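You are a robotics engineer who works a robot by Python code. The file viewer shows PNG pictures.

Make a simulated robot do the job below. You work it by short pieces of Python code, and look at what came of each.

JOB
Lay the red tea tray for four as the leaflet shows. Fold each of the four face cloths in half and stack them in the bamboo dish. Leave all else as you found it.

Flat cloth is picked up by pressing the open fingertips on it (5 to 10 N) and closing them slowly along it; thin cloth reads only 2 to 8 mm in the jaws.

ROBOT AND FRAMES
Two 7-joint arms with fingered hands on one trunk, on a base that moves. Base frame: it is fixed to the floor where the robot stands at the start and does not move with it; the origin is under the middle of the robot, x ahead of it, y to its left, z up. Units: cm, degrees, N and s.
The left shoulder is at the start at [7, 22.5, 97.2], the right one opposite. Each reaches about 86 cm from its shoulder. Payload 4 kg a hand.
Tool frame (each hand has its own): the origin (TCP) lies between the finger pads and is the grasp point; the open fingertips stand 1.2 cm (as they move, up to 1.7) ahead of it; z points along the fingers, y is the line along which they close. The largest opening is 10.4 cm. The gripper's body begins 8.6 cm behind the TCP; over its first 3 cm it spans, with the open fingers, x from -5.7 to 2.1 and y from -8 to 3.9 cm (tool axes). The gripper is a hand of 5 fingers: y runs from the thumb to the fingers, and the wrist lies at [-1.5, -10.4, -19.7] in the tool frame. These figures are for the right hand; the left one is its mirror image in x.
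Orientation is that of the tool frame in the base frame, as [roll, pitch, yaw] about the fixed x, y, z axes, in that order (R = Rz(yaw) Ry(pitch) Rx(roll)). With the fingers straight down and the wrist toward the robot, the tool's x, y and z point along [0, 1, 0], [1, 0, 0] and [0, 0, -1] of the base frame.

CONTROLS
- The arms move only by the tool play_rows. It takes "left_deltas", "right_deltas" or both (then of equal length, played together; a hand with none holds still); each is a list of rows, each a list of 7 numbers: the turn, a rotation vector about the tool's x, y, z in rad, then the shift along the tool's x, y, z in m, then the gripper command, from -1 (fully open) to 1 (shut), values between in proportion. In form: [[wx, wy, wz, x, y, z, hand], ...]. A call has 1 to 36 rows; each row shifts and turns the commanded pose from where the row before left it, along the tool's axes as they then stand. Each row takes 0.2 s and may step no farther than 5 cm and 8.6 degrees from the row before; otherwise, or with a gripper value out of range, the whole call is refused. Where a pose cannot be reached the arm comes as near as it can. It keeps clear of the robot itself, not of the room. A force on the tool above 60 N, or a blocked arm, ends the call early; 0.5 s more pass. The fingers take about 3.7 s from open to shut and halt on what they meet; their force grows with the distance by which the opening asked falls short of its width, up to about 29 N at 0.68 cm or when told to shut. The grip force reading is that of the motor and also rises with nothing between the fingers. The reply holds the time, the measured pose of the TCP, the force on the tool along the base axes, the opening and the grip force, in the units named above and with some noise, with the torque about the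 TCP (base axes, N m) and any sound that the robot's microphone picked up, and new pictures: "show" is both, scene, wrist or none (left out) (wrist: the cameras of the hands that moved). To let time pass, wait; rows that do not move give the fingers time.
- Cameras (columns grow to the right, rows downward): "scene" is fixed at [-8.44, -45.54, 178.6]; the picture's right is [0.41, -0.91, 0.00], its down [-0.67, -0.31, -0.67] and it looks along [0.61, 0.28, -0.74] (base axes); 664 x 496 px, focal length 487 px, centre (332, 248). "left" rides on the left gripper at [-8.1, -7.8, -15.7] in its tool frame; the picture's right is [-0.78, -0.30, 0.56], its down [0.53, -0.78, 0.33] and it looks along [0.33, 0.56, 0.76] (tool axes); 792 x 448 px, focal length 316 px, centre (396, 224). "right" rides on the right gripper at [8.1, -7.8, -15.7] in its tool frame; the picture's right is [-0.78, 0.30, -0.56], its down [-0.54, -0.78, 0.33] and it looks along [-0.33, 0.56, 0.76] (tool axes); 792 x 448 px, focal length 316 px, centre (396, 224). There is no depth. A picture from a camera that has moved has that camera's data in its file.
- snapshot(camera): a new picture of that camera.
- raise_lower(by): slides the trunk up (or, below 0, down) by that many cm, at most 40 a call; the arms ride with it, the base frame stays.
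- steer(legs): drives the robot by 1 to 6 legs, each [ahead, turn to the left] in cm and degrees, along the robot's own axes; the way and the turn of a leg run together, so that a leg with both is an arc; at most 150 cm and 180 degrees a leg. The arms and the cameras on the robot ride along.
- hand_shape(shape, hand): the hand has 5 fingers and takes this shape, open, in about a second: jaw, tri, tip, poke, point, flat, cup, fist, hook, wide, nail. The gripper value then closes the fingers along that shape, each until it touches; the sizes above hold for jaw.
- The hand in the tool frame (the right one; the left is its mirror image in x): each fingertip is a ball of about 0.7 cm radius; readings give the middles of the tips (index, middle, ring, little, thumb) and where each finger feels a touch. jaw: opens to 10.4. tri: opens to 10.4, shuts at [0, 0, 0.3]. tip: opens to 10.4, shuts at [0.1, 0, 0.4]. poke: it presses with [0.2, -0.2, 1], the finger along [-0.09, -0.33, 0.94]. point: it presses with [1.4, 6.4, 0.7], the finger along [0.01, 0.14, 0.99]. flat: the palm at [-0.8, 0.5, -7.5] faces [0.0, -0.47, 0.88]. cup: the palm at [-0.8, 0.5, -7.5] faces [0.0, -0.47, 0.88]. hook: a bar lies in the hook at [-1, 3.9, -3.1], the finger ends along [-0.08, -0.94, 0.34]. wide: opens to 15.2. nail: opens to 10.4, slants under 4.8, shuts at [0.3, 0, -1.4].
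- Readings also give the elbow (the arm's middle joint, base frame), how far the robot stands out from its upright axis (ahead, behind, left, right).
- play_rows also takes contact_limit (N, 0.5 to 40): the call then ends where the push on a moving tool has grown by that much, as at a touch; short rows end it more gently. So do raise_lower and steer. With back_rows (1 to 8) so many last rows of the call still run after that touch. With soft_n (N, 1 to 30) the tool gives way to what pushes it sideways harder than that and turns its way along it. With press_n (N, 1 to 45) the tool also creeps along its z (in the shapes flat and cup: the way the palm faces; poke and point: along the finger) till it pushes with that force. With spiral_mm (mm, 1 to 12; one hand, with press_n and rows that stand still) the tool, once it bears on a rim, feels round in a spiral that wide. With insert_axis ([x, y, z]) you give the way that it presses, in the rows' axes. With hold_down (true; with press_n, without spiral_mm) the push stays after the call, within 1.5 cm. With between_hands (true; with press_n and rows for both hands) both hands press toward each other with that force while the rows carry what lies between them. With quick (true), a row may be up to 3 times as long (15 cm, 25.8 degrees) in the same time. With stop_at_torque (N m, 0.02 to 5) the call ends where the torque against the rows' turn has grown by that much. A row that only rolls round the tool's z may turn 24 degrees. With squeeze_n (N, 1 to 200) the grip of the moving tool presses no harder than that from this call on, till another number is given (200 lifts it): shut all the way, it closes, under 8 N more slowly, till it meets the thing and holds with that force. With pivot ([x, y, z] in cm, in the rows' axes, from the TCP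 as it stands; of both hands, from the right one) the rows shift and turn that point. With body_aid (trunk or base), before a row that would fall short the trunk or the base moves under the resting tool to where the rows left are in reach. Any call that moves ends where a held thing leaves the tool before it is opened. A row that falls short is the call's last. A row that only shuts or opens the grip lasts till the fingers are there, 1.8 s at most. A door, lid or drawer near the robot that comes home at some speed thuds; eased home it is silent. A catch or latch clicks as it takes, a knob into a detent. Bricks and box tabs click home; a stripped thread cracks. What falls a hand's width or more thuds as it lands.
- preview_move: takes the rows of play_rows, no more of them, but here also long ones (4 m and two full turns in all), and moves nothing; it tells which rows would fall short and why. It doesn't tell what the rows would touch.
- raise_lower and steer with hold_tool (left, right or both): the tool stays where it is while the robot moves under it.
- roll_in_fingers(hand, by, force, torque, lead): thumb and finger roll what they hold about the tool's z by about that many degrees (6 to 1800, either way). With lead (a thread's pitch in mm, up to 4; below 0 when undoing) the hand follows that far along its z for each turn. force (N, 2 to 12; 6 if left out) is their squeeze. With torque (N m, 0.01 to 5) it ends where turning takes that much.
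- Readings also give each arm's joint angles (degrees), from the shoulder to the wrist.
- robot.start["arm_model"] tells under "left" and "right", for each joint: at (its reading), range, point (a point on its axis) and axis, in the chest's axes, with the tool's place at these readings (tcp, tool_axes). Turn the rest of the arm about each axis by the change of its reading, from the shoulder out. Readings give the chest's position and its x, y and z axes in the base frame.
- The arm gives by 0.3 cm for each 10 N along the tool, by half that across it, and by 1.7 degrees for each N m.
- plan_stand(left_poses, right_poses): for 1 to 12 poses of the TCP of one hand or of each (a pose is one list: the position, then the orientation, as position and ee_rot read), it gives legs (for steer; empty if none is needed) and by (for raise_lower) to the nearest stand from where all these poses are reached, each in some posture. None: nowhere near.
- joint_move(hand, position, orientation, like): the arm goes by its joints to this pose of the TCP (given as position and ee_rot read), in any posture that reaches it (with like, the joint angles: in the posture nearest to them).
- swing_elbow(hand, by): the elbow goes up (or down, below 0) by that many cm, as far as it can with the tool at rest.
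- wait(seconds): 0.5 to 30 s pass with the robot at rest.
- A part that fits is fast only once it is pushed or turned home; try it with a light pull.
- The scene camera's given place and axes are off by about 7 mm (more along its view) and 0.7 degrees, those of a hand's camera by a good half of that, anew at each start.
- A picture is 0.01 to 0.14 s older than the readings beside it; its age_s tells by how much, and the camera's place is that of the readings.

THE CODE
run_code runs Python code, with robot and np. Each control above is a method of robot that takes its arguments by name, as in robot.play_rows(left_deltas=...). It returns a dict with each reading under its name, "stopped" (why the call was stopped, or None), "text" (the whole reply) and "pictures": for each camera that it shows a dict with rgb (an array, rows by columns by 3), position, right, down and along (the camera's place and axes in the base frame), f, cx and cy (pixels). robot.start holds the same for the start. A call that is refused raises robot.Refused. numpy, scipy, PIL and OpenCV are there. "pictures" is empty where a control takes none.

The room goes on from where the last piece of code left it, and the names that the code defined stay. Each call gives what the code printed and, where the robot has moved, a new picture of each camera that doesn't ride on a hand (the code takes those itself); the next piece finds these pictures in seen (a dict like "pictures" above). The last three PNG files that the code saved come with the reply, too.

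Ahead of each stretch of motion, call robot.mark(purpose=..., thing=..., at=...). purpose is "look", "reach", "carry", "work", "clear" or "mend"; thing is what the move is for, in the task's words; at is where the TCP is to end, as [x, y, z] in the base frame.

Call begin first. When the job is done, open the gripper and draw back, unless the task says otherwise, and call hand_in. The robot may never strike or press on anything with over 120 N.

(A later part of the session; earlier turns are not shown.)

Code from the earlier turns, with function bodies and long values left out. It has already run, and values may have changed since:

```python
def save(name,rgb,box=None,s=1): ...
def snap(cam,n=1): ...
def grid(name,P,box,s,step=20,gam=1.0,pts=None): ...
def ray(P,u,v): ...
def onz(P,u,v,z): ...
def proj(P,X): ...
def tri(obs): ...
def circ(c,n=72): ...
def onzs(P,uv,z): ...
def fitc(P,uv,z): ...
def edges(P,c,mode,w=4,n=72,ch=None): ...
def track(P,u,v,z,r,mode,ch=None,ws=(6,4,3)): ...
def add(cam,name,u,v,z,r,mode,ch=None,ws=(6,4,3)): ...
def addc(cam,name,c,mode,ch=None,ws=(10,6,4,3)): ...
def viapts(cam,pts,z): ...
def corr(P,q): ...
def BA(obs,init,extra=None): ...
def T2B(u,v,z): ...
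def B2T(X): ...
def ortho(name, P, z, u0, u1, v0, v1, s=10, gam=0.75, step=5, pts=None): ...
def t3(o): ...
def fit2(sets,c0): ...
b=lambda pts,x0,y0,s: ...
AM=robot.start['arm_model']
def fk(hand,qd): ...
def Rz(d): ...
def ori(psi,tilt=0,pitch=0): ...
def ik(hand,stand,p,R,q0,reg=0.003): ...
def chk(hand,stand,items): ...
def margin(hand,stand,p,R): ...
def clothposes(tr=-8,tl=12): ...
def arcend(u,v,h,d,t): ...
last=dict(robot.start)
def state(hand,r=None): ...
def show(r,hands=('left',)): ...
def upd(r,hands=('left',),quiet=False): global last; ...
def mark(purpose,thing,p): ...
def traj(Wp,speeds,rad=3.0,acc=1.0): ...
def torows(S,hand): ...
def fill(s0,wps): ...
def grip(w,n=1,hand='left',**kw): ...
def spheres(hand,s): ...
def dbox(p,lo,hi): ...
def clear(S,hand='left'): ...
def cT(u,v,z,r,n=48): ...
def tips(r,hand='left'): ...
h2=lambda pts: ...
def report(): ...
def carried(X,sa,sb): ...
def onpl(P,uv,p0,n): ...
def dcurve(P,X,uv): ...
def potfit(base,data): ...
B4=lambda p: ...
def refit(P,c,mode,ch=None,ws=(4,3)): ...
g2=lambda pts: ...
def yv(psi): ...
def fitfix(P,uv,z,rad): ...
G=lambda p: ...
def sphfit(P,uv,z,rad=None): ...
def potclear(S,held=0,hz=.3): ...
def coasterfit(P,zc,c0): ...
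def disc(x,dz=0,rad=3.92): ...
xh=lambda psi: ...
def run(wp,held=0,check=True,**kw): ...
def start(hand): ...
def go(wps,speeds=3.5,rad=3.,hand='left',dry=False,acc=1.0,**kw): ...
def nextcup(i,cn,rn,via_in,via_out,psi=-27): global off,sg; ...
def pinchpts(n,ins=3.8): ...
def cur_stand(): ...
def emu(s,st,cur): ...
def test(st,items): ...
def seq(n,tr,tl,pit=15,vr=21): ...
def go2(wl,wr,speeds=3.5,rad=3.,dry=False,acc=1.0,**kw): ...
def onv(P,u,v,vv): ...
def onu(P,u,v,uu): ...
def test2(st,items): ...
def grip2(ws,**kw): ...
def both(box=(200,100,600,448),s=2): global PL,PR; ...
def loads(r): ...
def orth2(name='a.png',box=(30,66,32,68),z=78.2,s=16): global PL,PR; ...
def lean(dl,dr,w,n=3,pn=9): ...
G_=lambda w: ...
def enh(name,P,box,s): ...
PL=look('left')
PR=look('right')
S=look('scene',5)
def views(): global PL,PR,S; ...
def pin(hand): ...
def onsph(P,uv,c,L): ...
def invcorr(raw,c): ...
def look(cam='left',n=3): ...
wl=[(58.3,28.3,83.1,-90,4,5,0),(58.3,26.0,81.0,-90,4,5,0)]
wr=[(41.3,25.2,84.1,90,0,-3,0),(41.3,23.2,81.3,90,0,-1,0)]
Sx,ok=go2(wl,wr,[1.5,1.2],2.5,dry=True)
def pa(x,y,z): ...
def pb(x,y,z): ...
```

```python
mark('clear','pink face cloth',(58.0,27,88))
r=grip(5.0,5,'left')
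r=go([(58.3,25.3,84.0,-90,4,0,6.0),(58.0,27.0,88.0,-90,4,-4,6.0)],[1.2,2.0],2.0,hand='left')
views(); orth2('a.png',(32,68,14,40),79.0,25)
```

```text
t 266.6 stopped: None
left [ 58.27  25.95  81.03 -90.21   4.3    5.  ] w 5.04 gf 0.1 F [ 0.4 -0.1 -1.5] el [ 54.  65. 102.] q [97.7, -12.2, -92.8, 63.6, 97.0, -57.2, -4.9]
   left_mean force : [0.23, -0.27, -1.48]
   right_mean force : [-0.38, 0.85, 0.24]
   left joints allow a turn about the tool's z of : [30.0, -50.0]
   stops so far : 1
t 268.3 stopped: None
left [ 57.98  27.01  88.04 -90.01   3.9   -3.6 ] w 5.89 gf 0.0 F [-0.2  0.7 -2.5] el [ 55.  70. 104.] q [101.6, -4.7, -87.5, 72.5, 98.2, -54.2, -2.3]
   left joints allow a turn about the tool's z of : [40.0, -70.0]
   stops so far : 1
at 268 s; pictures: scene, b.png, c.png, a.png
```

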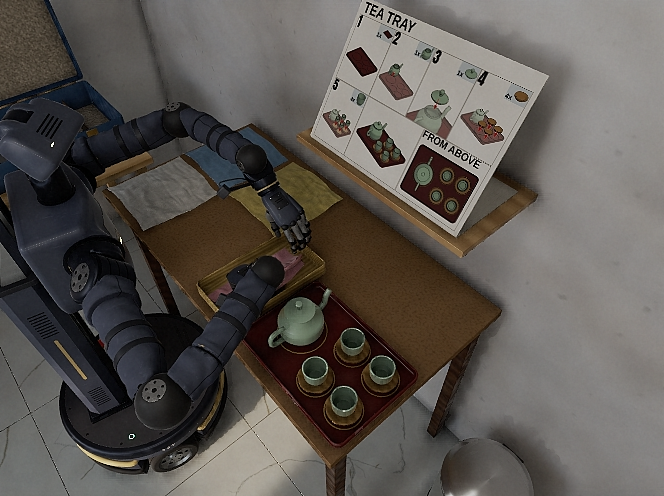

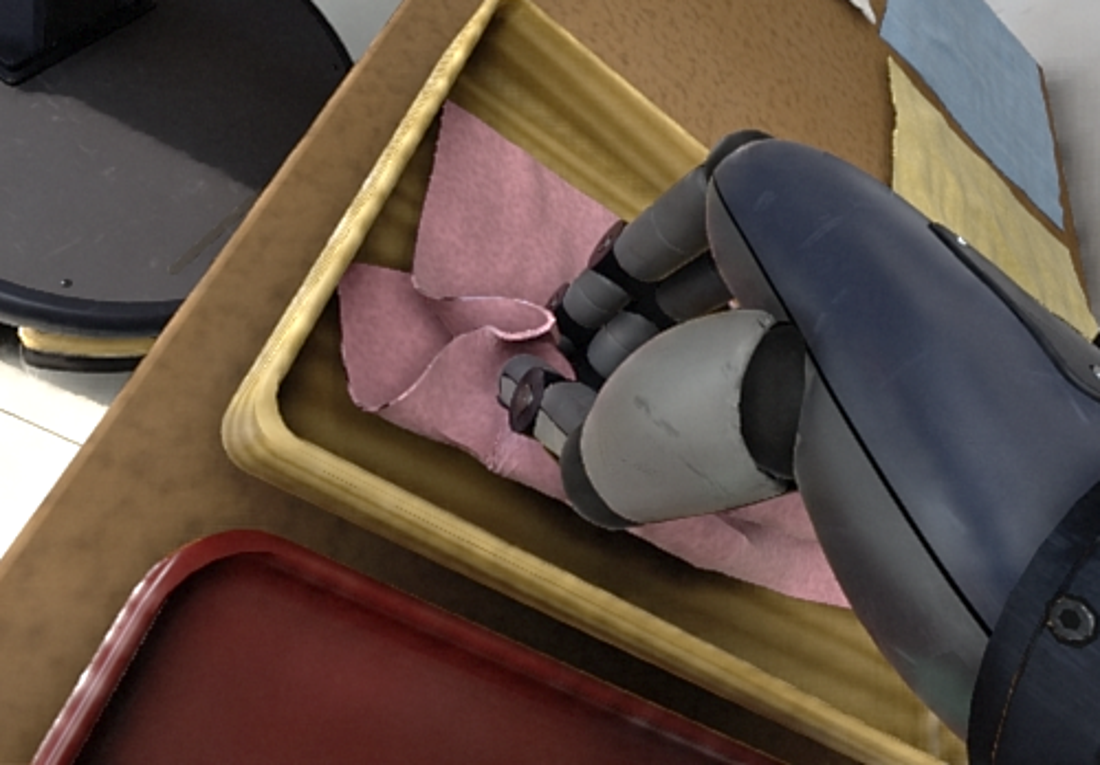

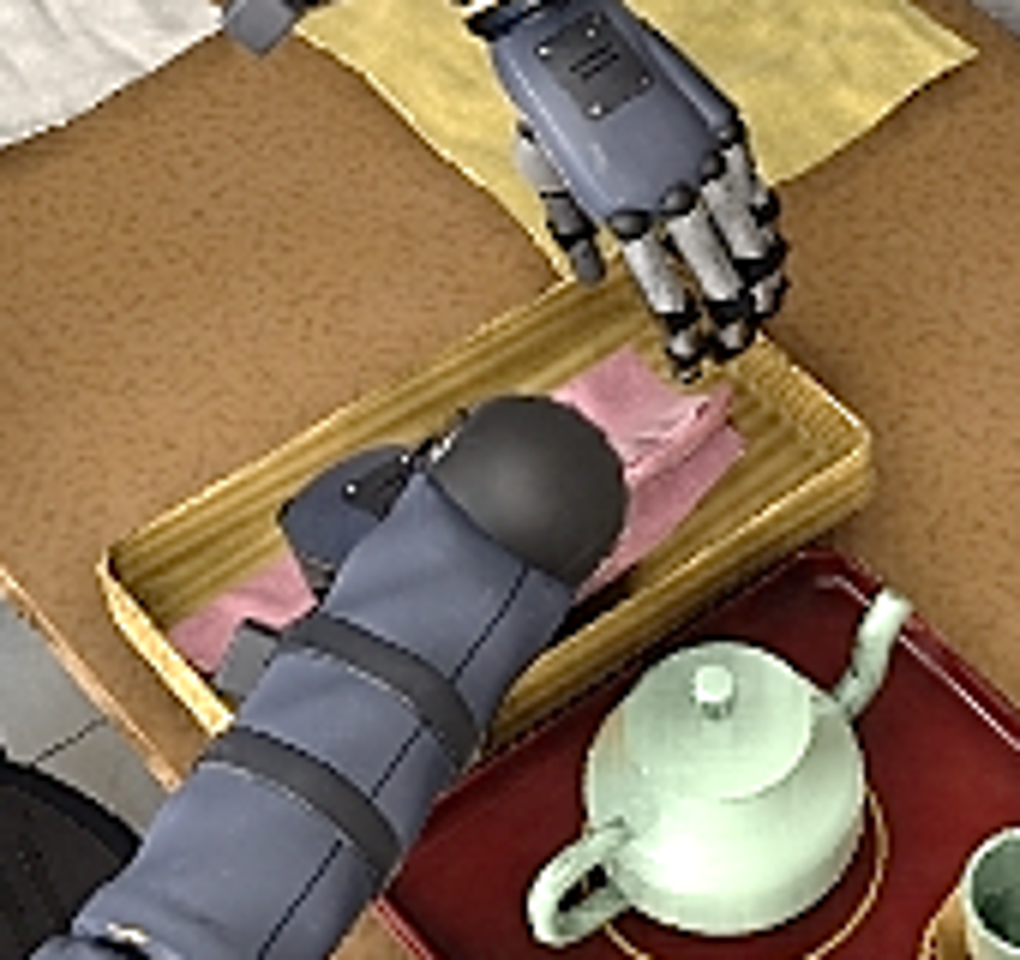

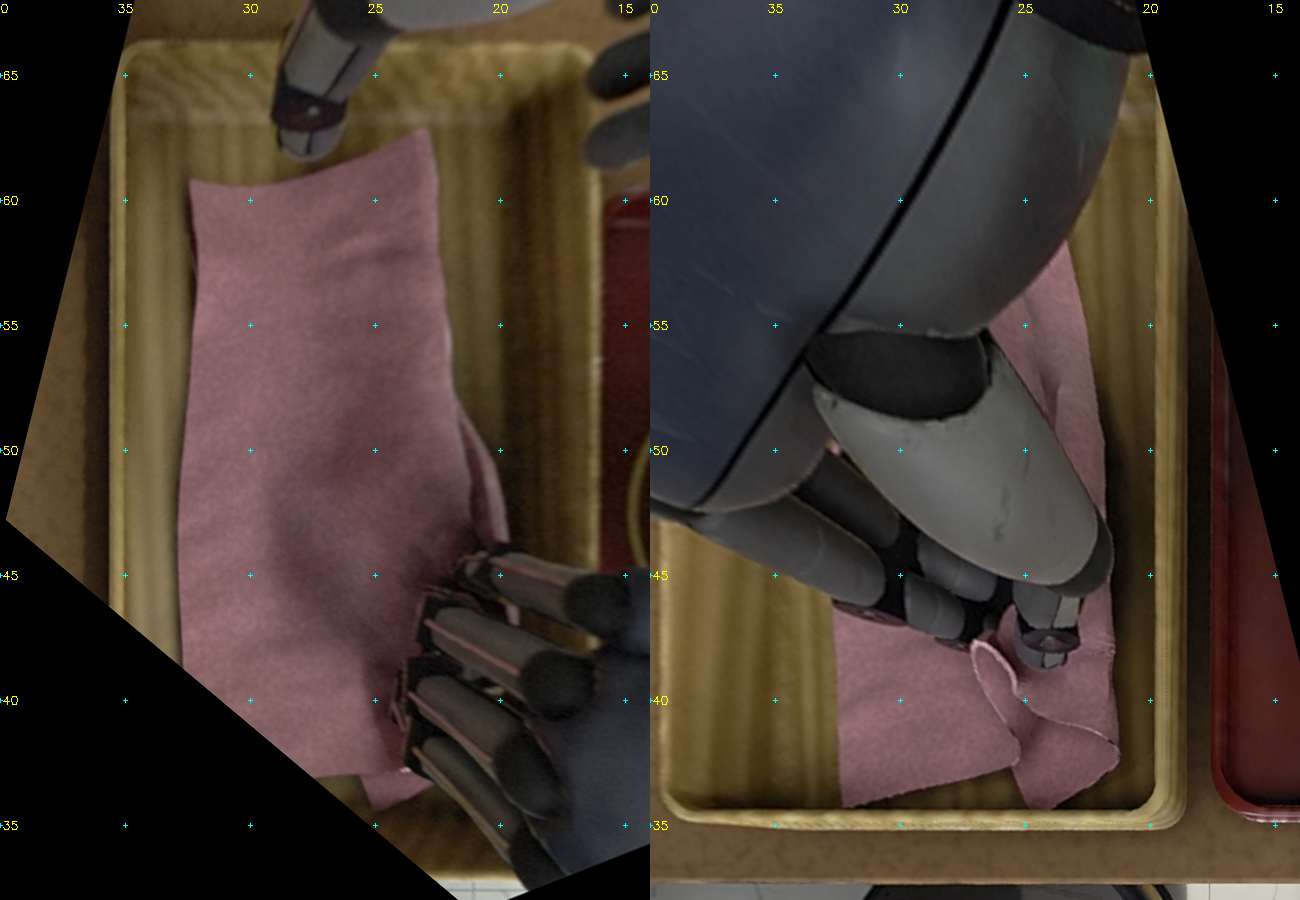

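```python
S=look('scene',12); PL=look('left',6)
enh('c.png',S,(265,235,325,285),16)
enh('a.png',PL,(330,100,700,400),3)
```

```text
at 268 s; pictures: c.png, a.png
```

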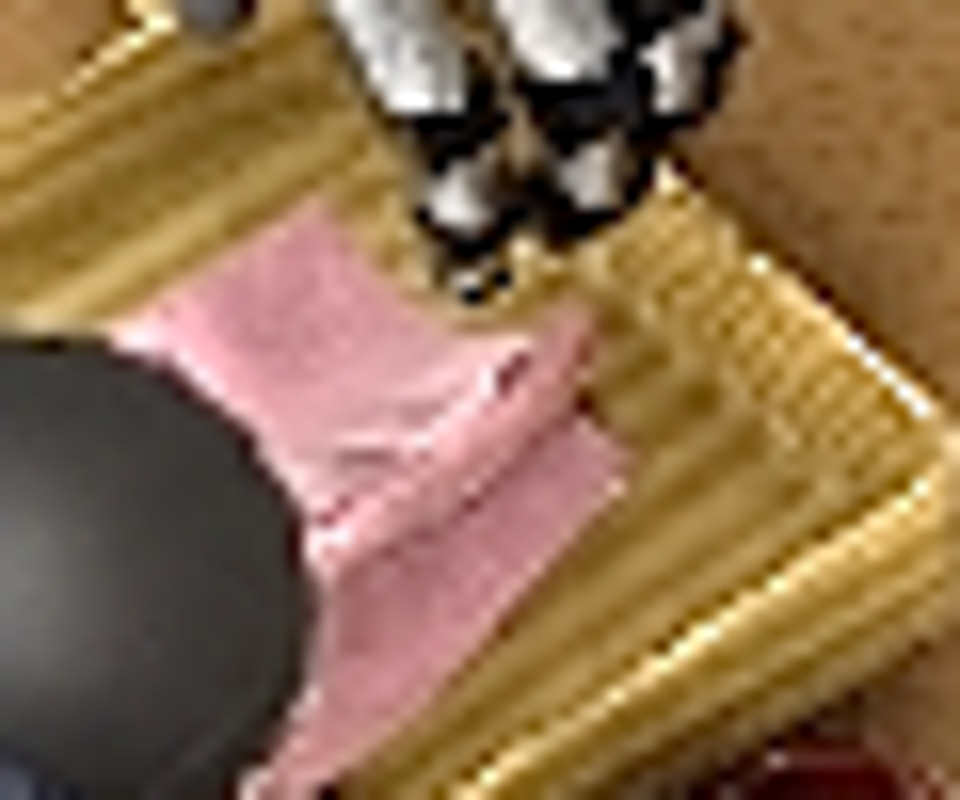

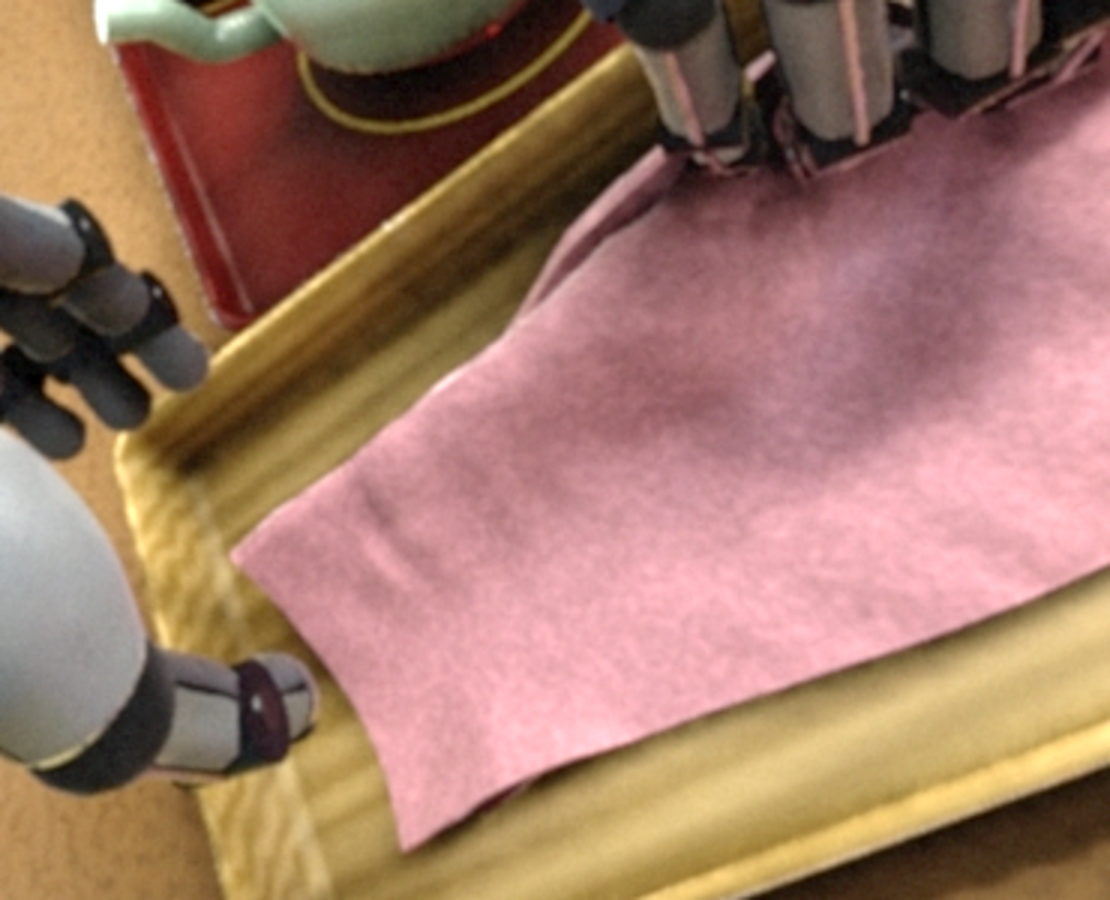

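```python
print('fin top',t3([(S,265+595/16-.5,235+305/16-.5),(PL,330+233/3,100+555/3)]))
print('FL',t3([(S,265+318/16-.5,235+203/16-.5),(PL,330+405/3,100+850/3)]))
for nm,(x,y) in dict(sk=(628,470),sk2=(580,415),sk3=(450,660),sk4=(290,800),FL=(318,203)).items():
    print(nm,[B2T(onz(S,265+x/16-.5,235+y/16-.5,z)).round(1) for z in (78.8,79.5)])
print(AM['right']['range'],AM['left']['range'])
print(last['left_fingertips'],last['right_fingertips'])
```

```text
fin top (array([60.9, 24.9, 82.4]), [array([-0.4,  0.5]), array([-1.9,  0.7])])
FL (array([60.7, 32.4, 79. ]), [array([-0.,  0.]), array([-0.2,  0.1])])
sk [array([61.1, 24.3, 78.8]), array([60.7, 23.9, 79.5])]
sk2 [array([61.2, 25.8, 78.8]), array([60.9, 25.3, 79.5])]
sk3 [array([56.3, 23.1, 78.8]), array([56. , 22.6, 79.5])]
sk4 [array([52.6, 22.5, 78.8]), array([52.3, 22. , 79.5])]
FL [array([60.9, 32.6, 78.8]), array([60.5, 32.1, 79.5])]
[[-66.0, 170.0], [-23.0, 147.0], [-147.0, 147.0], [2.0, 144.0], [-164.0, 164.0], [-115.0, 115.0], [-172.0, 172.0]] [[-66.0, 170.0], [-23.0, 147.0], [-147.0, 147.0], [2.0, 144.0], [-164.0, 164.0], [-115.0, 115.0], [-172.0, 172.0]]
[[-0.62, 3.73, 0.44], [1.06, 3.67, 0.38], [2.74, 3.71, -0.03], [4.29, 3.9, -1.22], [0.06, -3.73, 0.26]] [[0.09, 1.15, 0.41], [-0.99, -0.51, 0.19], [-2.77, 0.04, -0.06], [-4.31, 0.22, -1.2], [0.5, 0.04, -0.22]]
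at 268 s; pictures: none, as the robot has not moved
```

```python
for x,y in ((310,560),(450,440),(595,305)):
    print([B2T(onz(S,265+x/16-.5,235+y/16-.5,z)).round(1) for z in (81.5,82.4)])
wl0=[(58.0,24.6,84.5,-90,4,-2,4.8),(58.0,24.6,80.5,-90,4,-1,4.8)]
go(wl0,[2,1.5],1.5,hand='left',dry=True)
wl=wl0+[(58,25.5,90.5,-90,4,-4,0),(56.5,50.5,90.5,-90,4,0,0),(56.5,49.8,86,-90,3,0,0),(56.5,47.5,80.2,-90,3,0,0)]
s=tuple(start('right'))
wr=[s,s,(41.3,24.5,92,90,0,3,0),(39.8,50,92,90,0,0,0),(39.8,49.3,87,90,0,0,0),(39.8,47,80.2,90,0,0,0)]
Sx,ok=go2(wl,wr,4,2.5,dry=True)
```

```text
[array([54.7, 24.4, 81.5]), array([54.3, 23.7, 82.4])]
[array([57.9, 24.9, 81.5]), array([57.5, 24.3, 82.4])]
[array([61.6, 25.7, 81.5]), array([61.1, 25. , 82.4])]
8 every row is in reach
left fingertips at the last pose, as now bent (base frame): [[60.9, -4.9, 80.1], [62.4, -5.6, 80.3], [63.9, -6.3, 80.8], [65.1, -7.1, 82.1], [64.5, 1.6, 80.1]]
24 every row is in reach
shelf clearance 6.9 at row 9 wall 26.9
shelf clearance 19.8 at row 9 wall 43.2
at 268 s; pictures: scene
```

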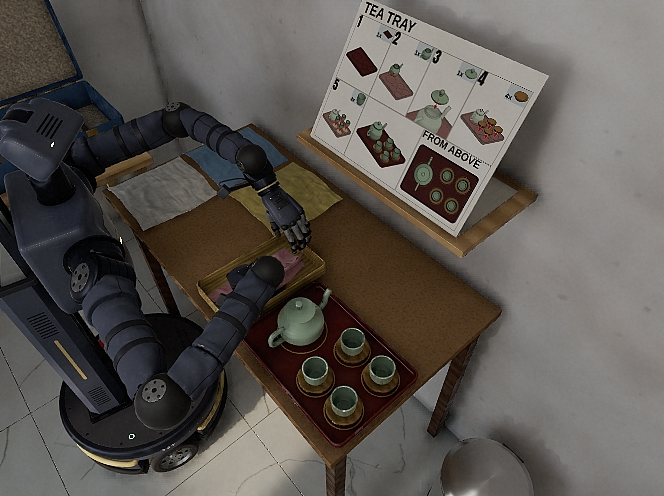

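```python
mark('mend','pink face cloth',(58,24.6,80.6))
r=go([(58.0,24.6,84.5,-90,4,-2,4.8),(58.0,24.6,80.6,-90,4,-1,4.8)],[2,1.5],1.5,hand='left')
r=grip(0,2,'left')
print(last['left_fingertips'])
```

```text
t 270.2 stopped: None
left [ 58.03  24.57  80.59 -90.11   3.9   -1.  ] w 4.76 gf 0.1 F [ 0.7  0.7 -1.1] el [ 55.  66. 101.] q [95.7, -10.6, -92.8, 66.2, 95.3, -50.6, -4.0]
   left joints allow a turn about the tool's z of : [30.0, -50.0]
   stops so far : 1
t 273.2 stopped: None
left [ 57.97  24.55  80.71 -90.11   3.9   -1.1 ] w 0.0 gf 29.2 F [0.2 0.8 1. ] el [ 55.  66. 101.] q [95.8, -10.6, -92.7, 66.2, 95.3, -50.6, -3.9]
   left_mean force : [0.79, 0.4, -0.38]
   right_mean force : [0.38, 0.25, -0.8]
   left joints allow a turn about the tool's z of : [30.0, -50.0]
   stops so far : 1
[[-0.77, 0.48, 0.52], [1.06, 0.18, 0.52], [2.8, -0.06, 0.08], [4.3, 0.13, -1.29], [0.02, -0.63, 0.3]]
at 273 s; pictures: scene
```

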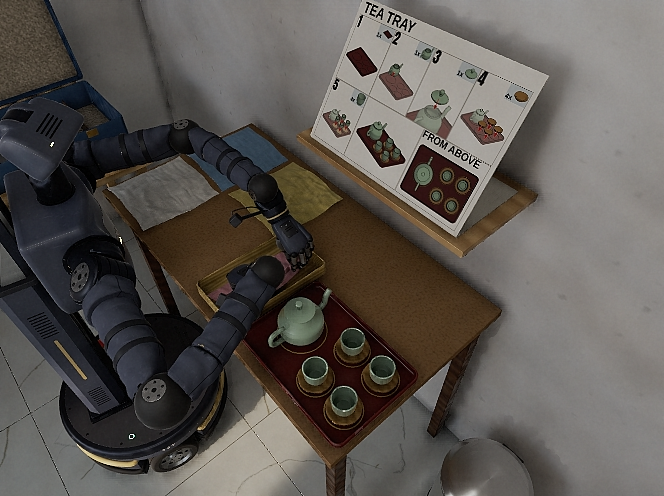

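```python
wl=[(58,25.0,91.0,-90,4,-4,0),(56.5,50.5,91.0,-90,4,0,0),(56.5,50.3,89.0,-90,3,0,0)]
wr=[(41.3,24.2,92,90,0,3,0),(39.8,50,92,90,0,0,0),(39.8,49.8,89.5,90,0,0,0)]
mark('mend','pink face cloth',(39.8,49.8,89.5))
r=go2(wl,wr,[2.5,3.2,2],[3.5,2])
views()
```

```text
t 276.9 stopped: None
left [ 56.51  50.27  88.95 -89.81   3.1   -0.2 ] w 0.0 gf 28.6 F [ 0.3 -0.1 -1.3] el [ 55.  91. 105.] q [104.0, 34.2, -85.9, 112.1, 102.5, -59.3, -0.5]
right [39.85 49.74 89.55 89.99  0.   -0.2 ] w 0.14 gf 28.1 F [0.  0.1 0.6] el [ 30.  11. 115.] q [-42.8, 135.6, 67.3, 136.2, 139.4, -42.3, -28.6]
   left joints allow a turn about the tool's z of : [170.0, -110.0]
   right joints allow a turn about the tool's z of : [20.0, -50.0]
   stops so far : 1
at 277 s; pictures: scene, a.png, b.png, c.png
```

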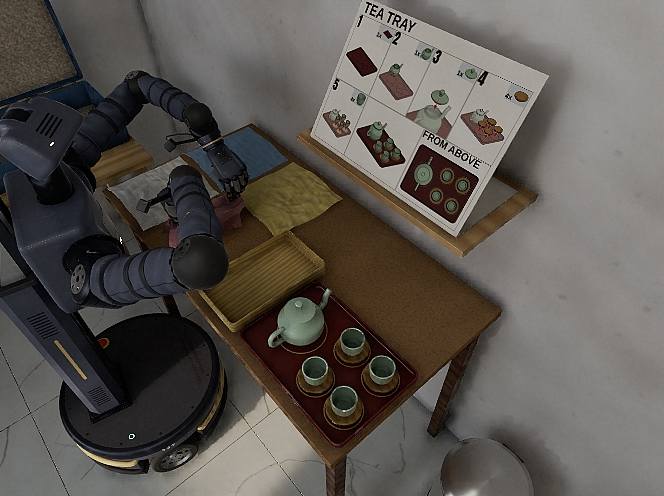

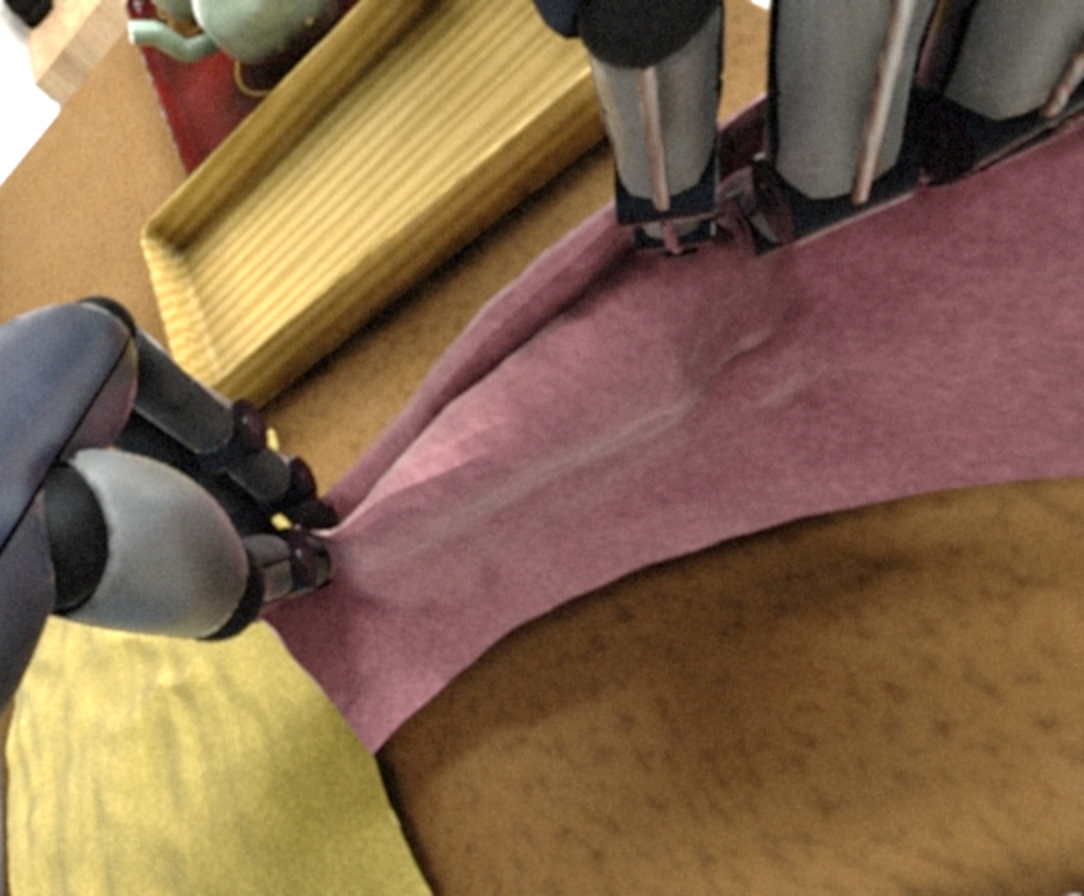

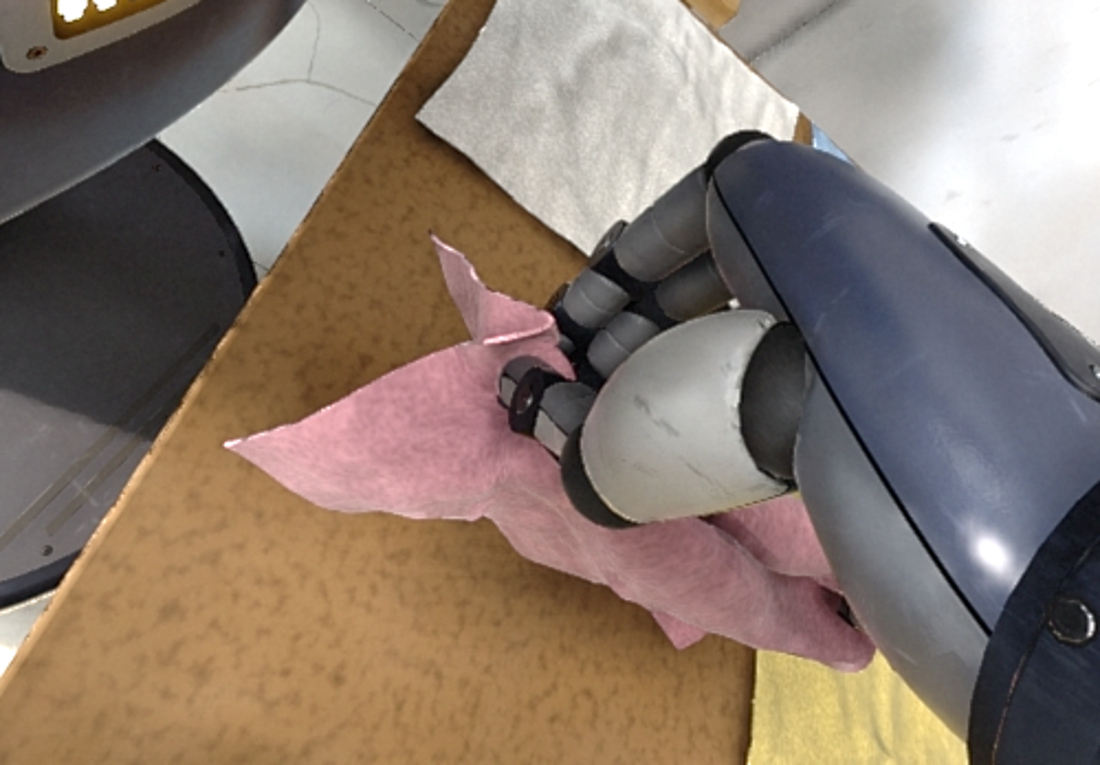

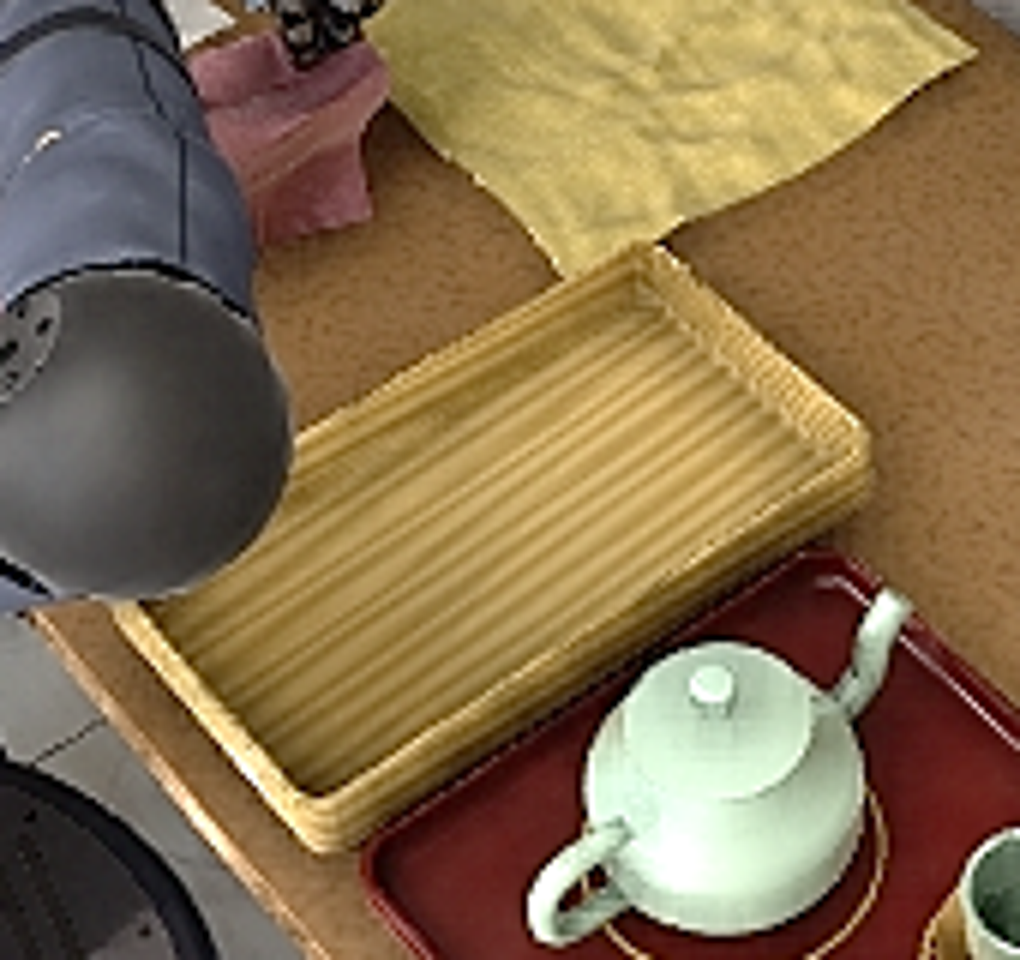

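```python
print('FR',t3([(S,180+368/6,190+215/6),(PR,150+683/2.2,100+648/2.2)]))
print('shoulder',t3([(S,180+385/6,190+75/6),(PR,150+862/2.2,100+665/2.2)]))
for z in (80,81,82,83): print(z,'FL',pa(375,752,z),'mid',pa(700,550,z),pa(1000,480,z),'NL',pb(432,233,z),'NR',pb(225,443,z))
enh('c.png',S,(150,170,270,270),8)
```

```text
FR (array([56.8, 47.9, 78.6]), [array([ 0.1, -0.6]), array([-1.8,  0.4])])
shoulder (array([59.4, 48.5, 85.9]), [array([-0.1, -1. ]), array([-2.8,  1.2])])
80 FL [61.2 55.  80. ] mid [47.5 53.7 80. ] [40.6 55.4 80. ] NL [37.4 58.6 80. ] NR [34.5 47.  80. ]
81 FL [60.6 55.1 81. ] mid [47.5 53.9 81. ] [40.9 55.6 81. ] NL [37.2 57.9 81. ] NR [34.4 46.8 81. ]
82 FL [60.1 55.3 82. ] mid [47.5 54.1 82. ] [41.2 55.7 82. ] NL [37.  57.3 82. ] NR [34.3 46.6 82. ]
83 FL [59.5 55.4 83. ] mid [47.5 54.3 83. ] [41.5 55.8 83. ] NL [36.8 56.6 83. ] NR [34.2 46.4 83. ]
at 277 s; pictures: c.png
```

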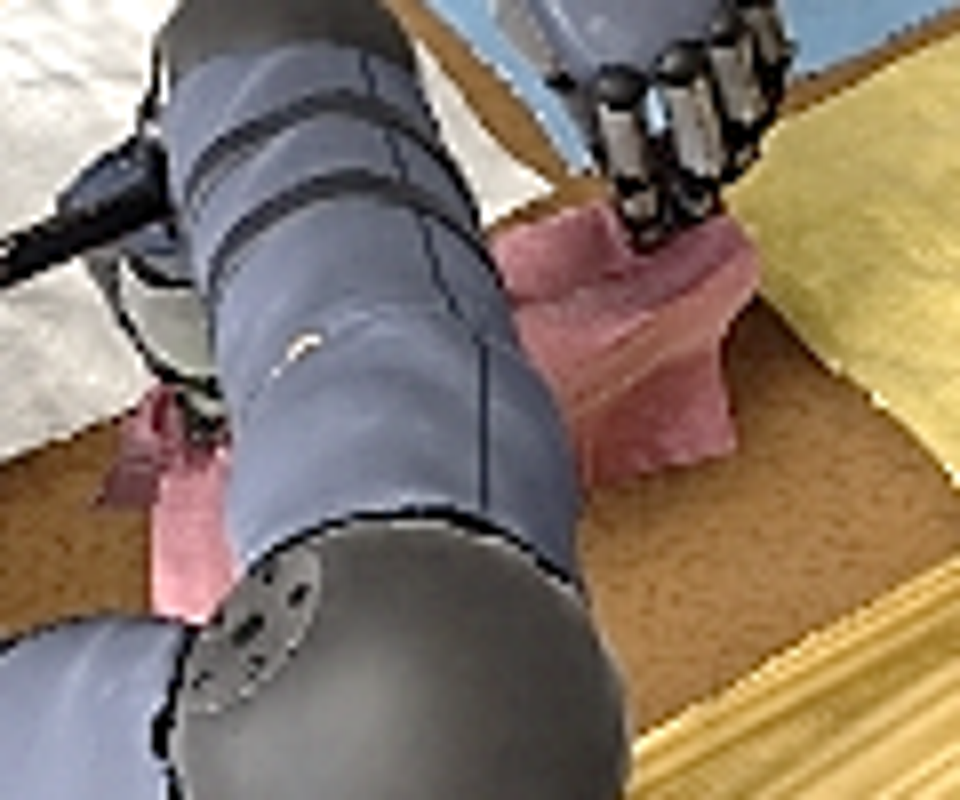

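```python
wl=[(56.5,52.6,86.2,-90,3,0,0),(56.5,50.0,80.0,-90,2,0,0)]
wr=[(39.8,51.2,86.6,90,0,0,0),(39.8,49.3,80.0,90,0,-.5,0)]
Sx,ok=go2(wl,wr,[1.5,1.5],2,dry=True)
if ok:
    mark('mend','pink face cloth',(39.8,49.3,80))
    r=go2(wl,wr,[1.5,1.5],2)
    views(); orth2('a.png',(31,65,36,64),78.3,22)
```

```text
8 every row is in reach
shelf clearance 20.7 at row 0 wall 28.2
shelf clearance 22.6 at row 0 wall 44.7
t 279.3 stopped: None
left [ 56.47  50.    79.99 -89.91   1.9    0.1 ] w 0.0 gf 29.0 F [2.2 1.  0.1] el [ 55.  91. 100.] q [96.3, 34.3, -92.5, 114.4, 92.9, -51.8, 0.6]
right [39.87 49.27 80.04 90.09  0.   -0.3 ] w 0.14 gf 29.5 F [-0.7  0.9  0.6] el [ 33.  12. 114.] q [-48.9, 139.8, 53.2, 141.0, 122.8, -27.2, -26.8]
   left joints allow a turn about the tool's z of : [170.0, -110.0]
   right joints allow a turn about the tool's z of : [0.0, -40.0]
   stops so far : 1
at 279 s; pictures: scene, b.png, c.png, a.png
```

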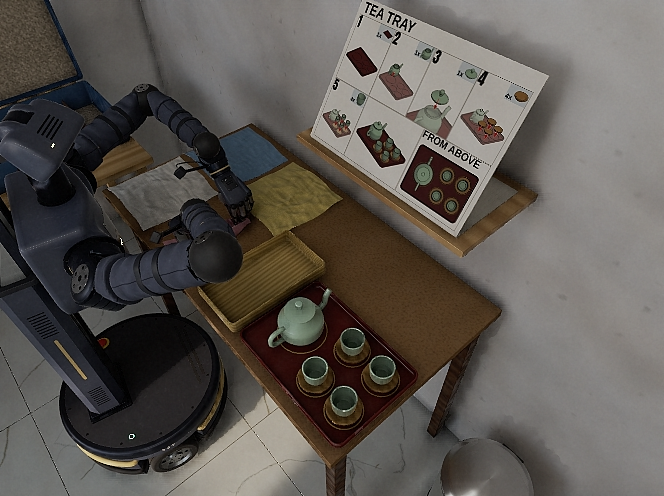

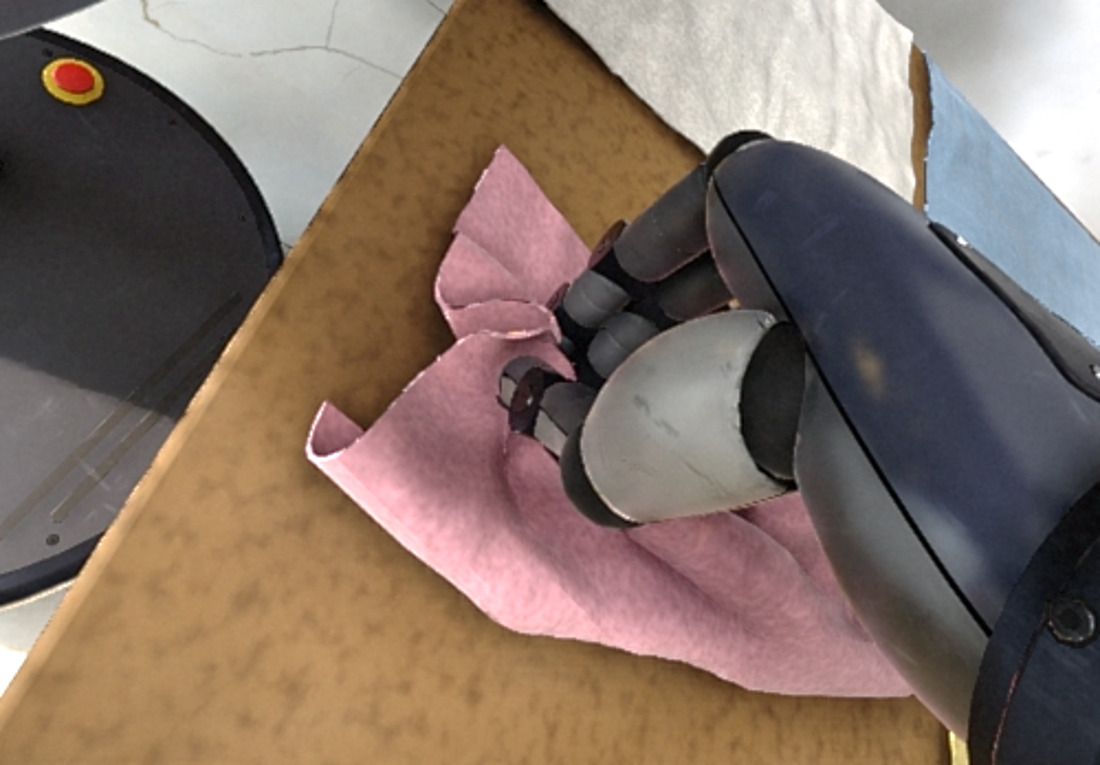

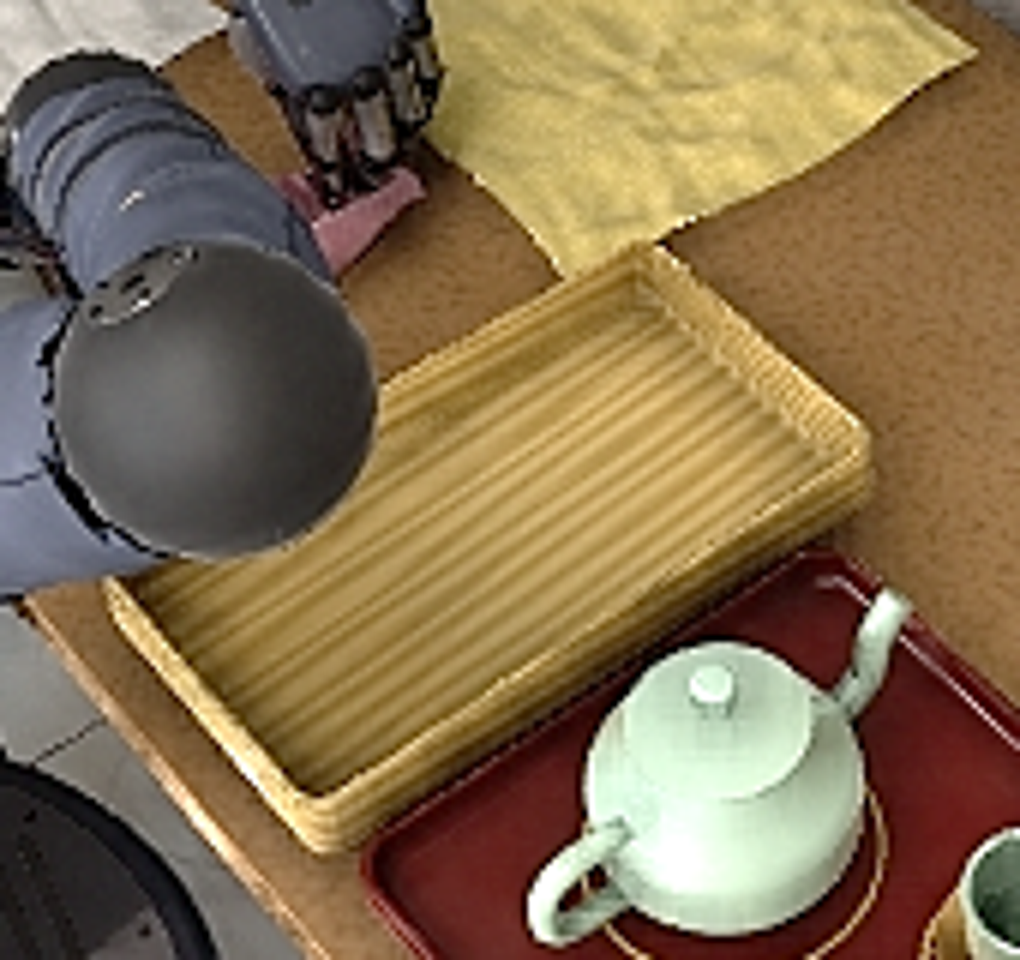

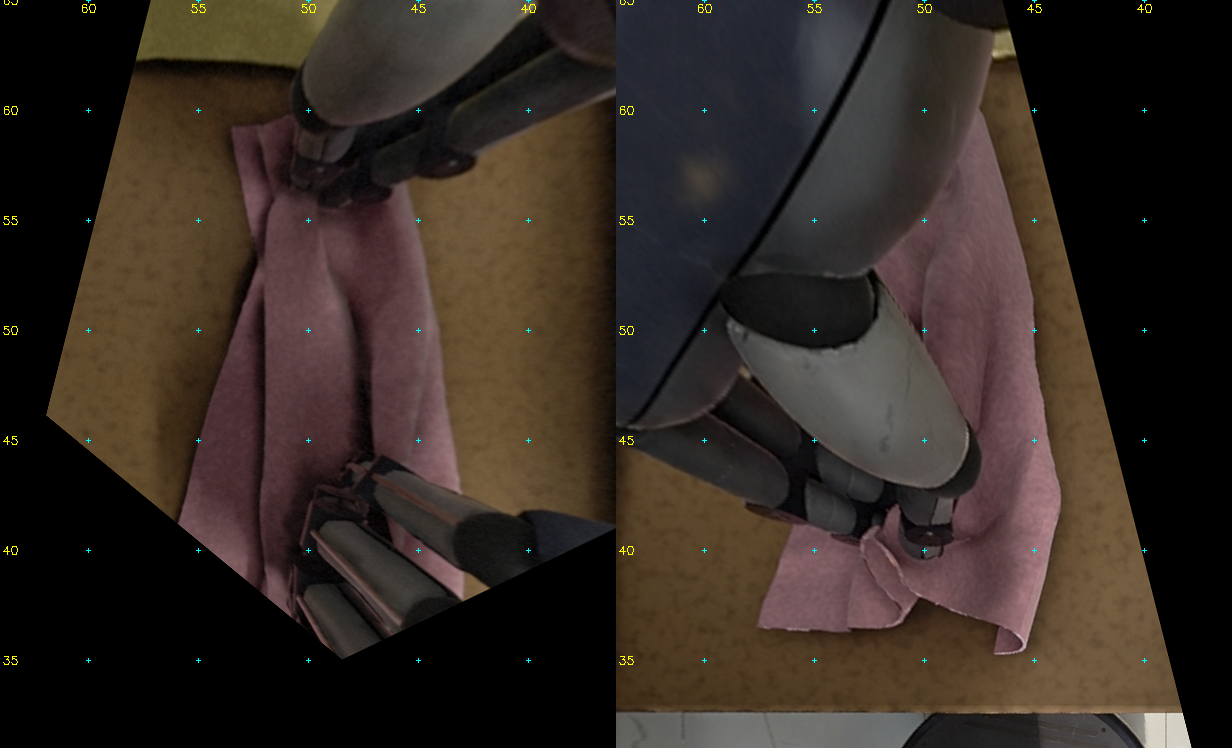

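```python
wl=[(56.5,48.0,81.8,-90,2,0,0),(56.5,44.3,80.4,-90,2,0,0)]
wr=[(39.8,47.0,81.6,90,0,-.5,0),(39.8,43.2,80.4,90,0,-.5,0)]
Sx,ok=go2(wl,wr,[1.5,1.5],2,dry=True)
if ok:
    mark('mend','pink face cloth',(39.8,43.2,80.4))
    r=go2(wl,wr,[1.5,1.5],2)
    views(); orth2('a.png',(31,65,34,62),78.3,22)
```

```text
6 every row is in reach
shelf clearance 23.0 at row 6 wall 28.2
shelf clearance 24.0 at row 4 wall 44.7
t 280.9 stopped: None
left [ 56.47  44.36  80.37 -89.91   1.9    0.1 ] w 0.0 gf 28.7 F [ 0.1 -0.6 -0.5] el [ 57.  86. 100.] q [96.2, 24.2, -91.8, 107.1, 91.1, -52.3, 4.2]
right [39.83 43.19 80.44 89.99 -0.1  -0.4 ] w 0.14 gf 29.0 F [-0.6  0.7  0.3] el [ 27.   7. 109.] q [-48.7, 123.4, 51.6, 141.2, 125.8, -40.0, -39.1]
   left joints allow a turn about the tool's z of : [170.0, -120.0]
   right joints allow a turn about the tool's z of : [0.0, -80.0]
   stops so far : 1
at 281 s; pictures: scene, b.png, c.png, a.png
```

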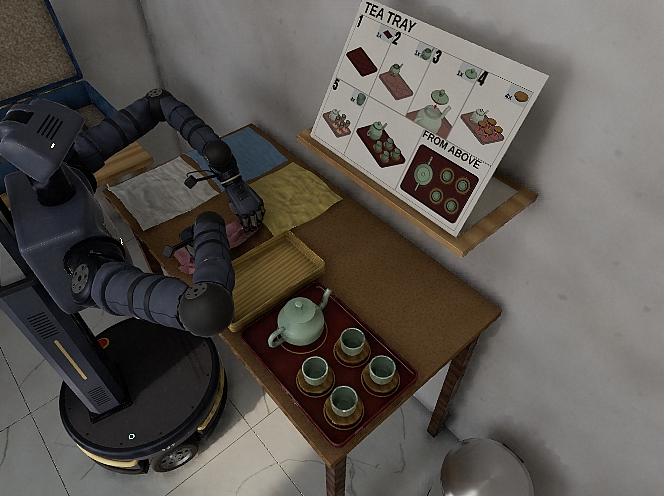

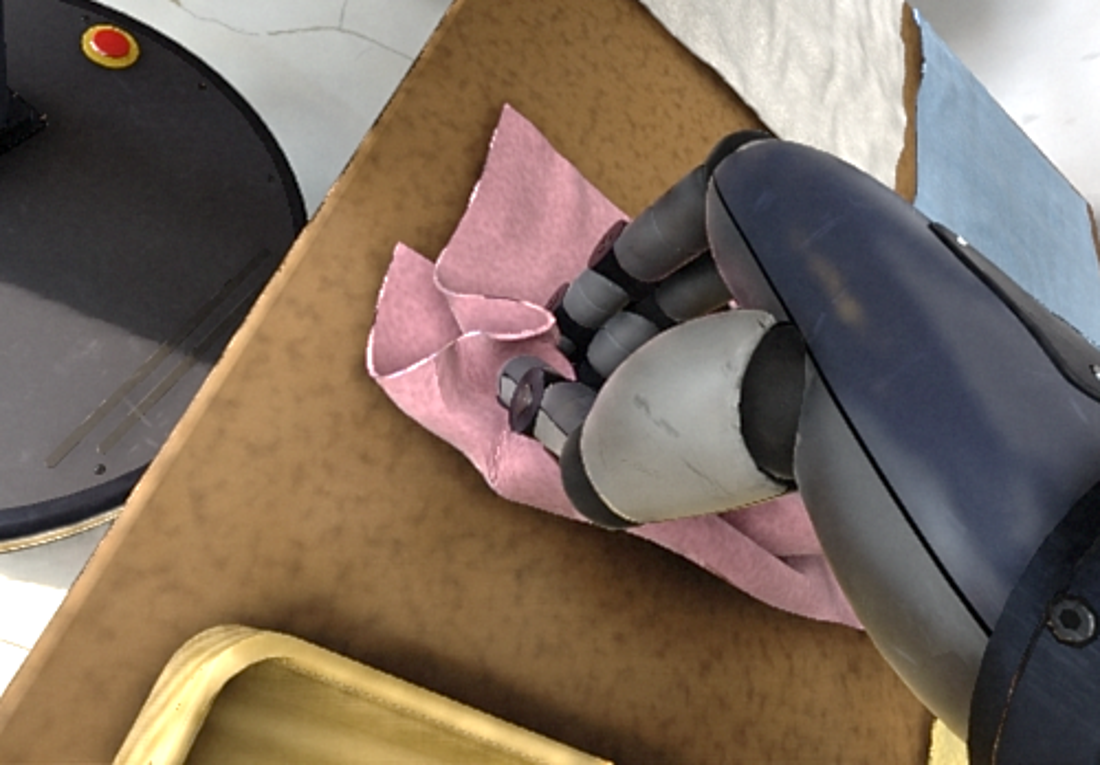

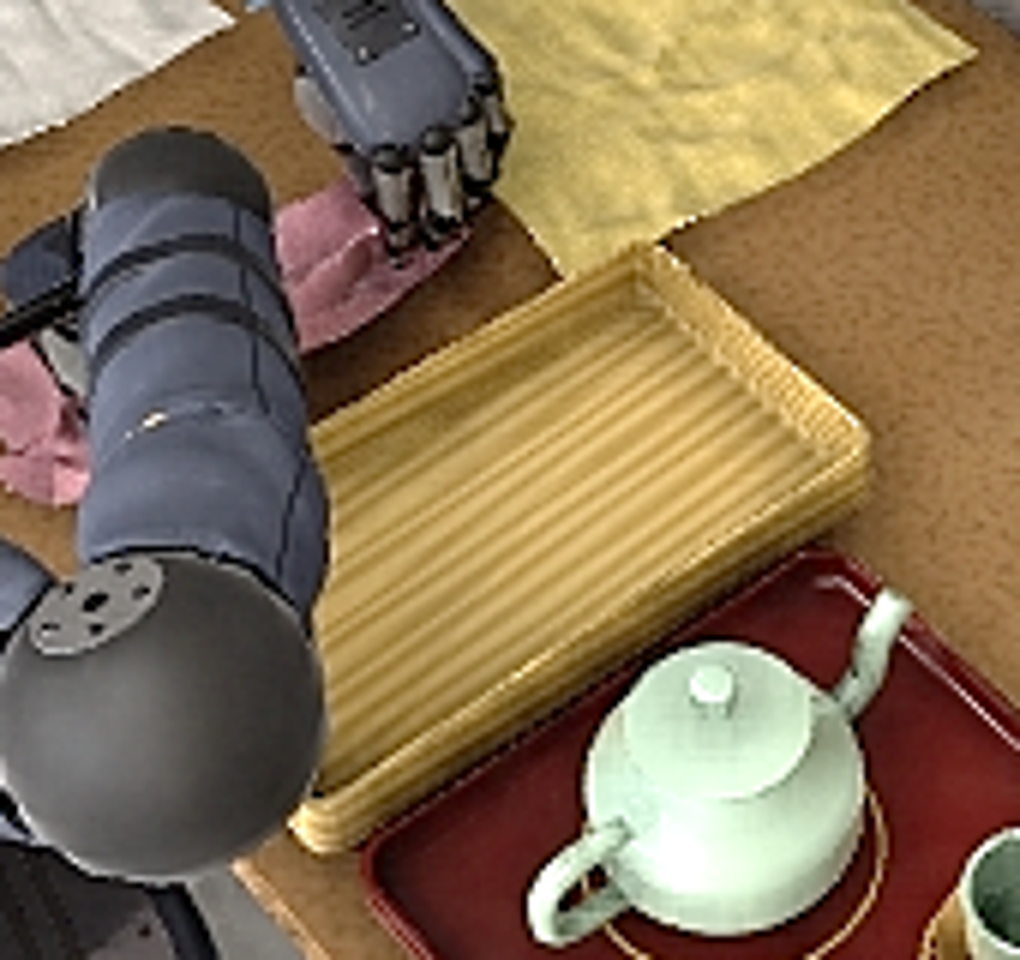

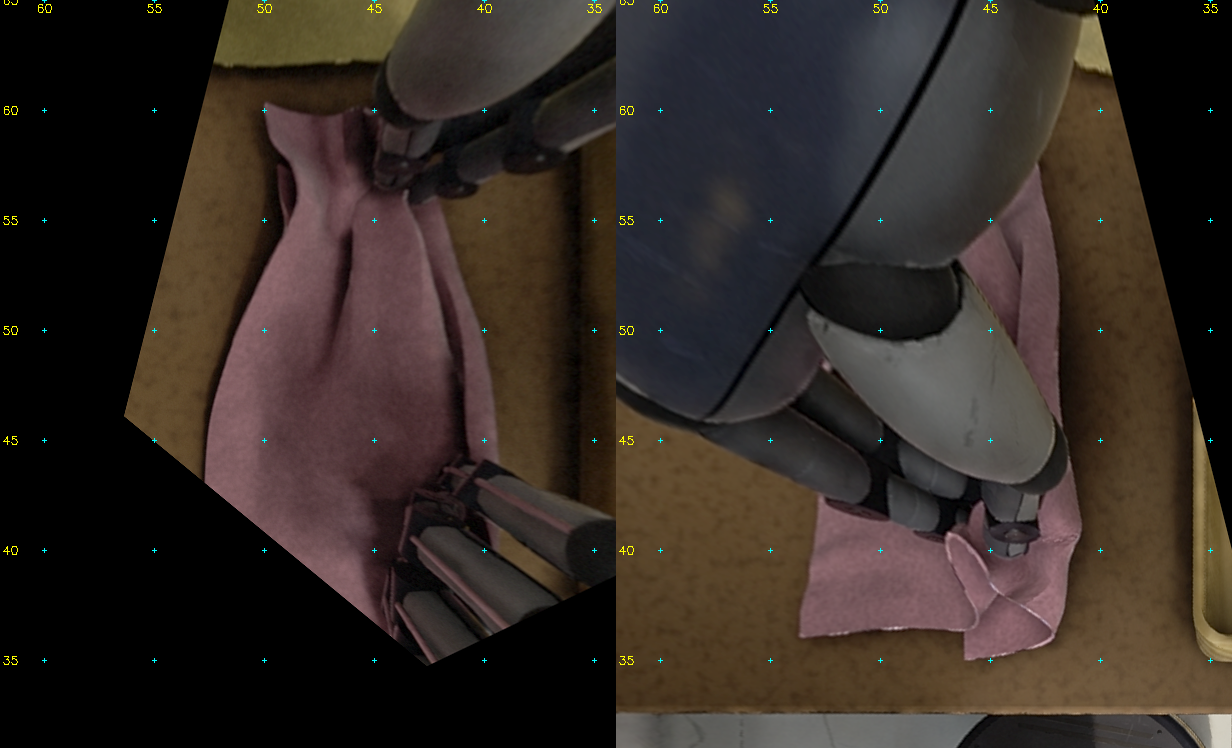

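```python
PL=look('left',8); enh('a.png',PL,(350,200,590,400),5); S=look('scene',10); enh('c.png',S,(205,200,275,260),14)
```

```text
at 281 s; pictures: a.png, c.png
```

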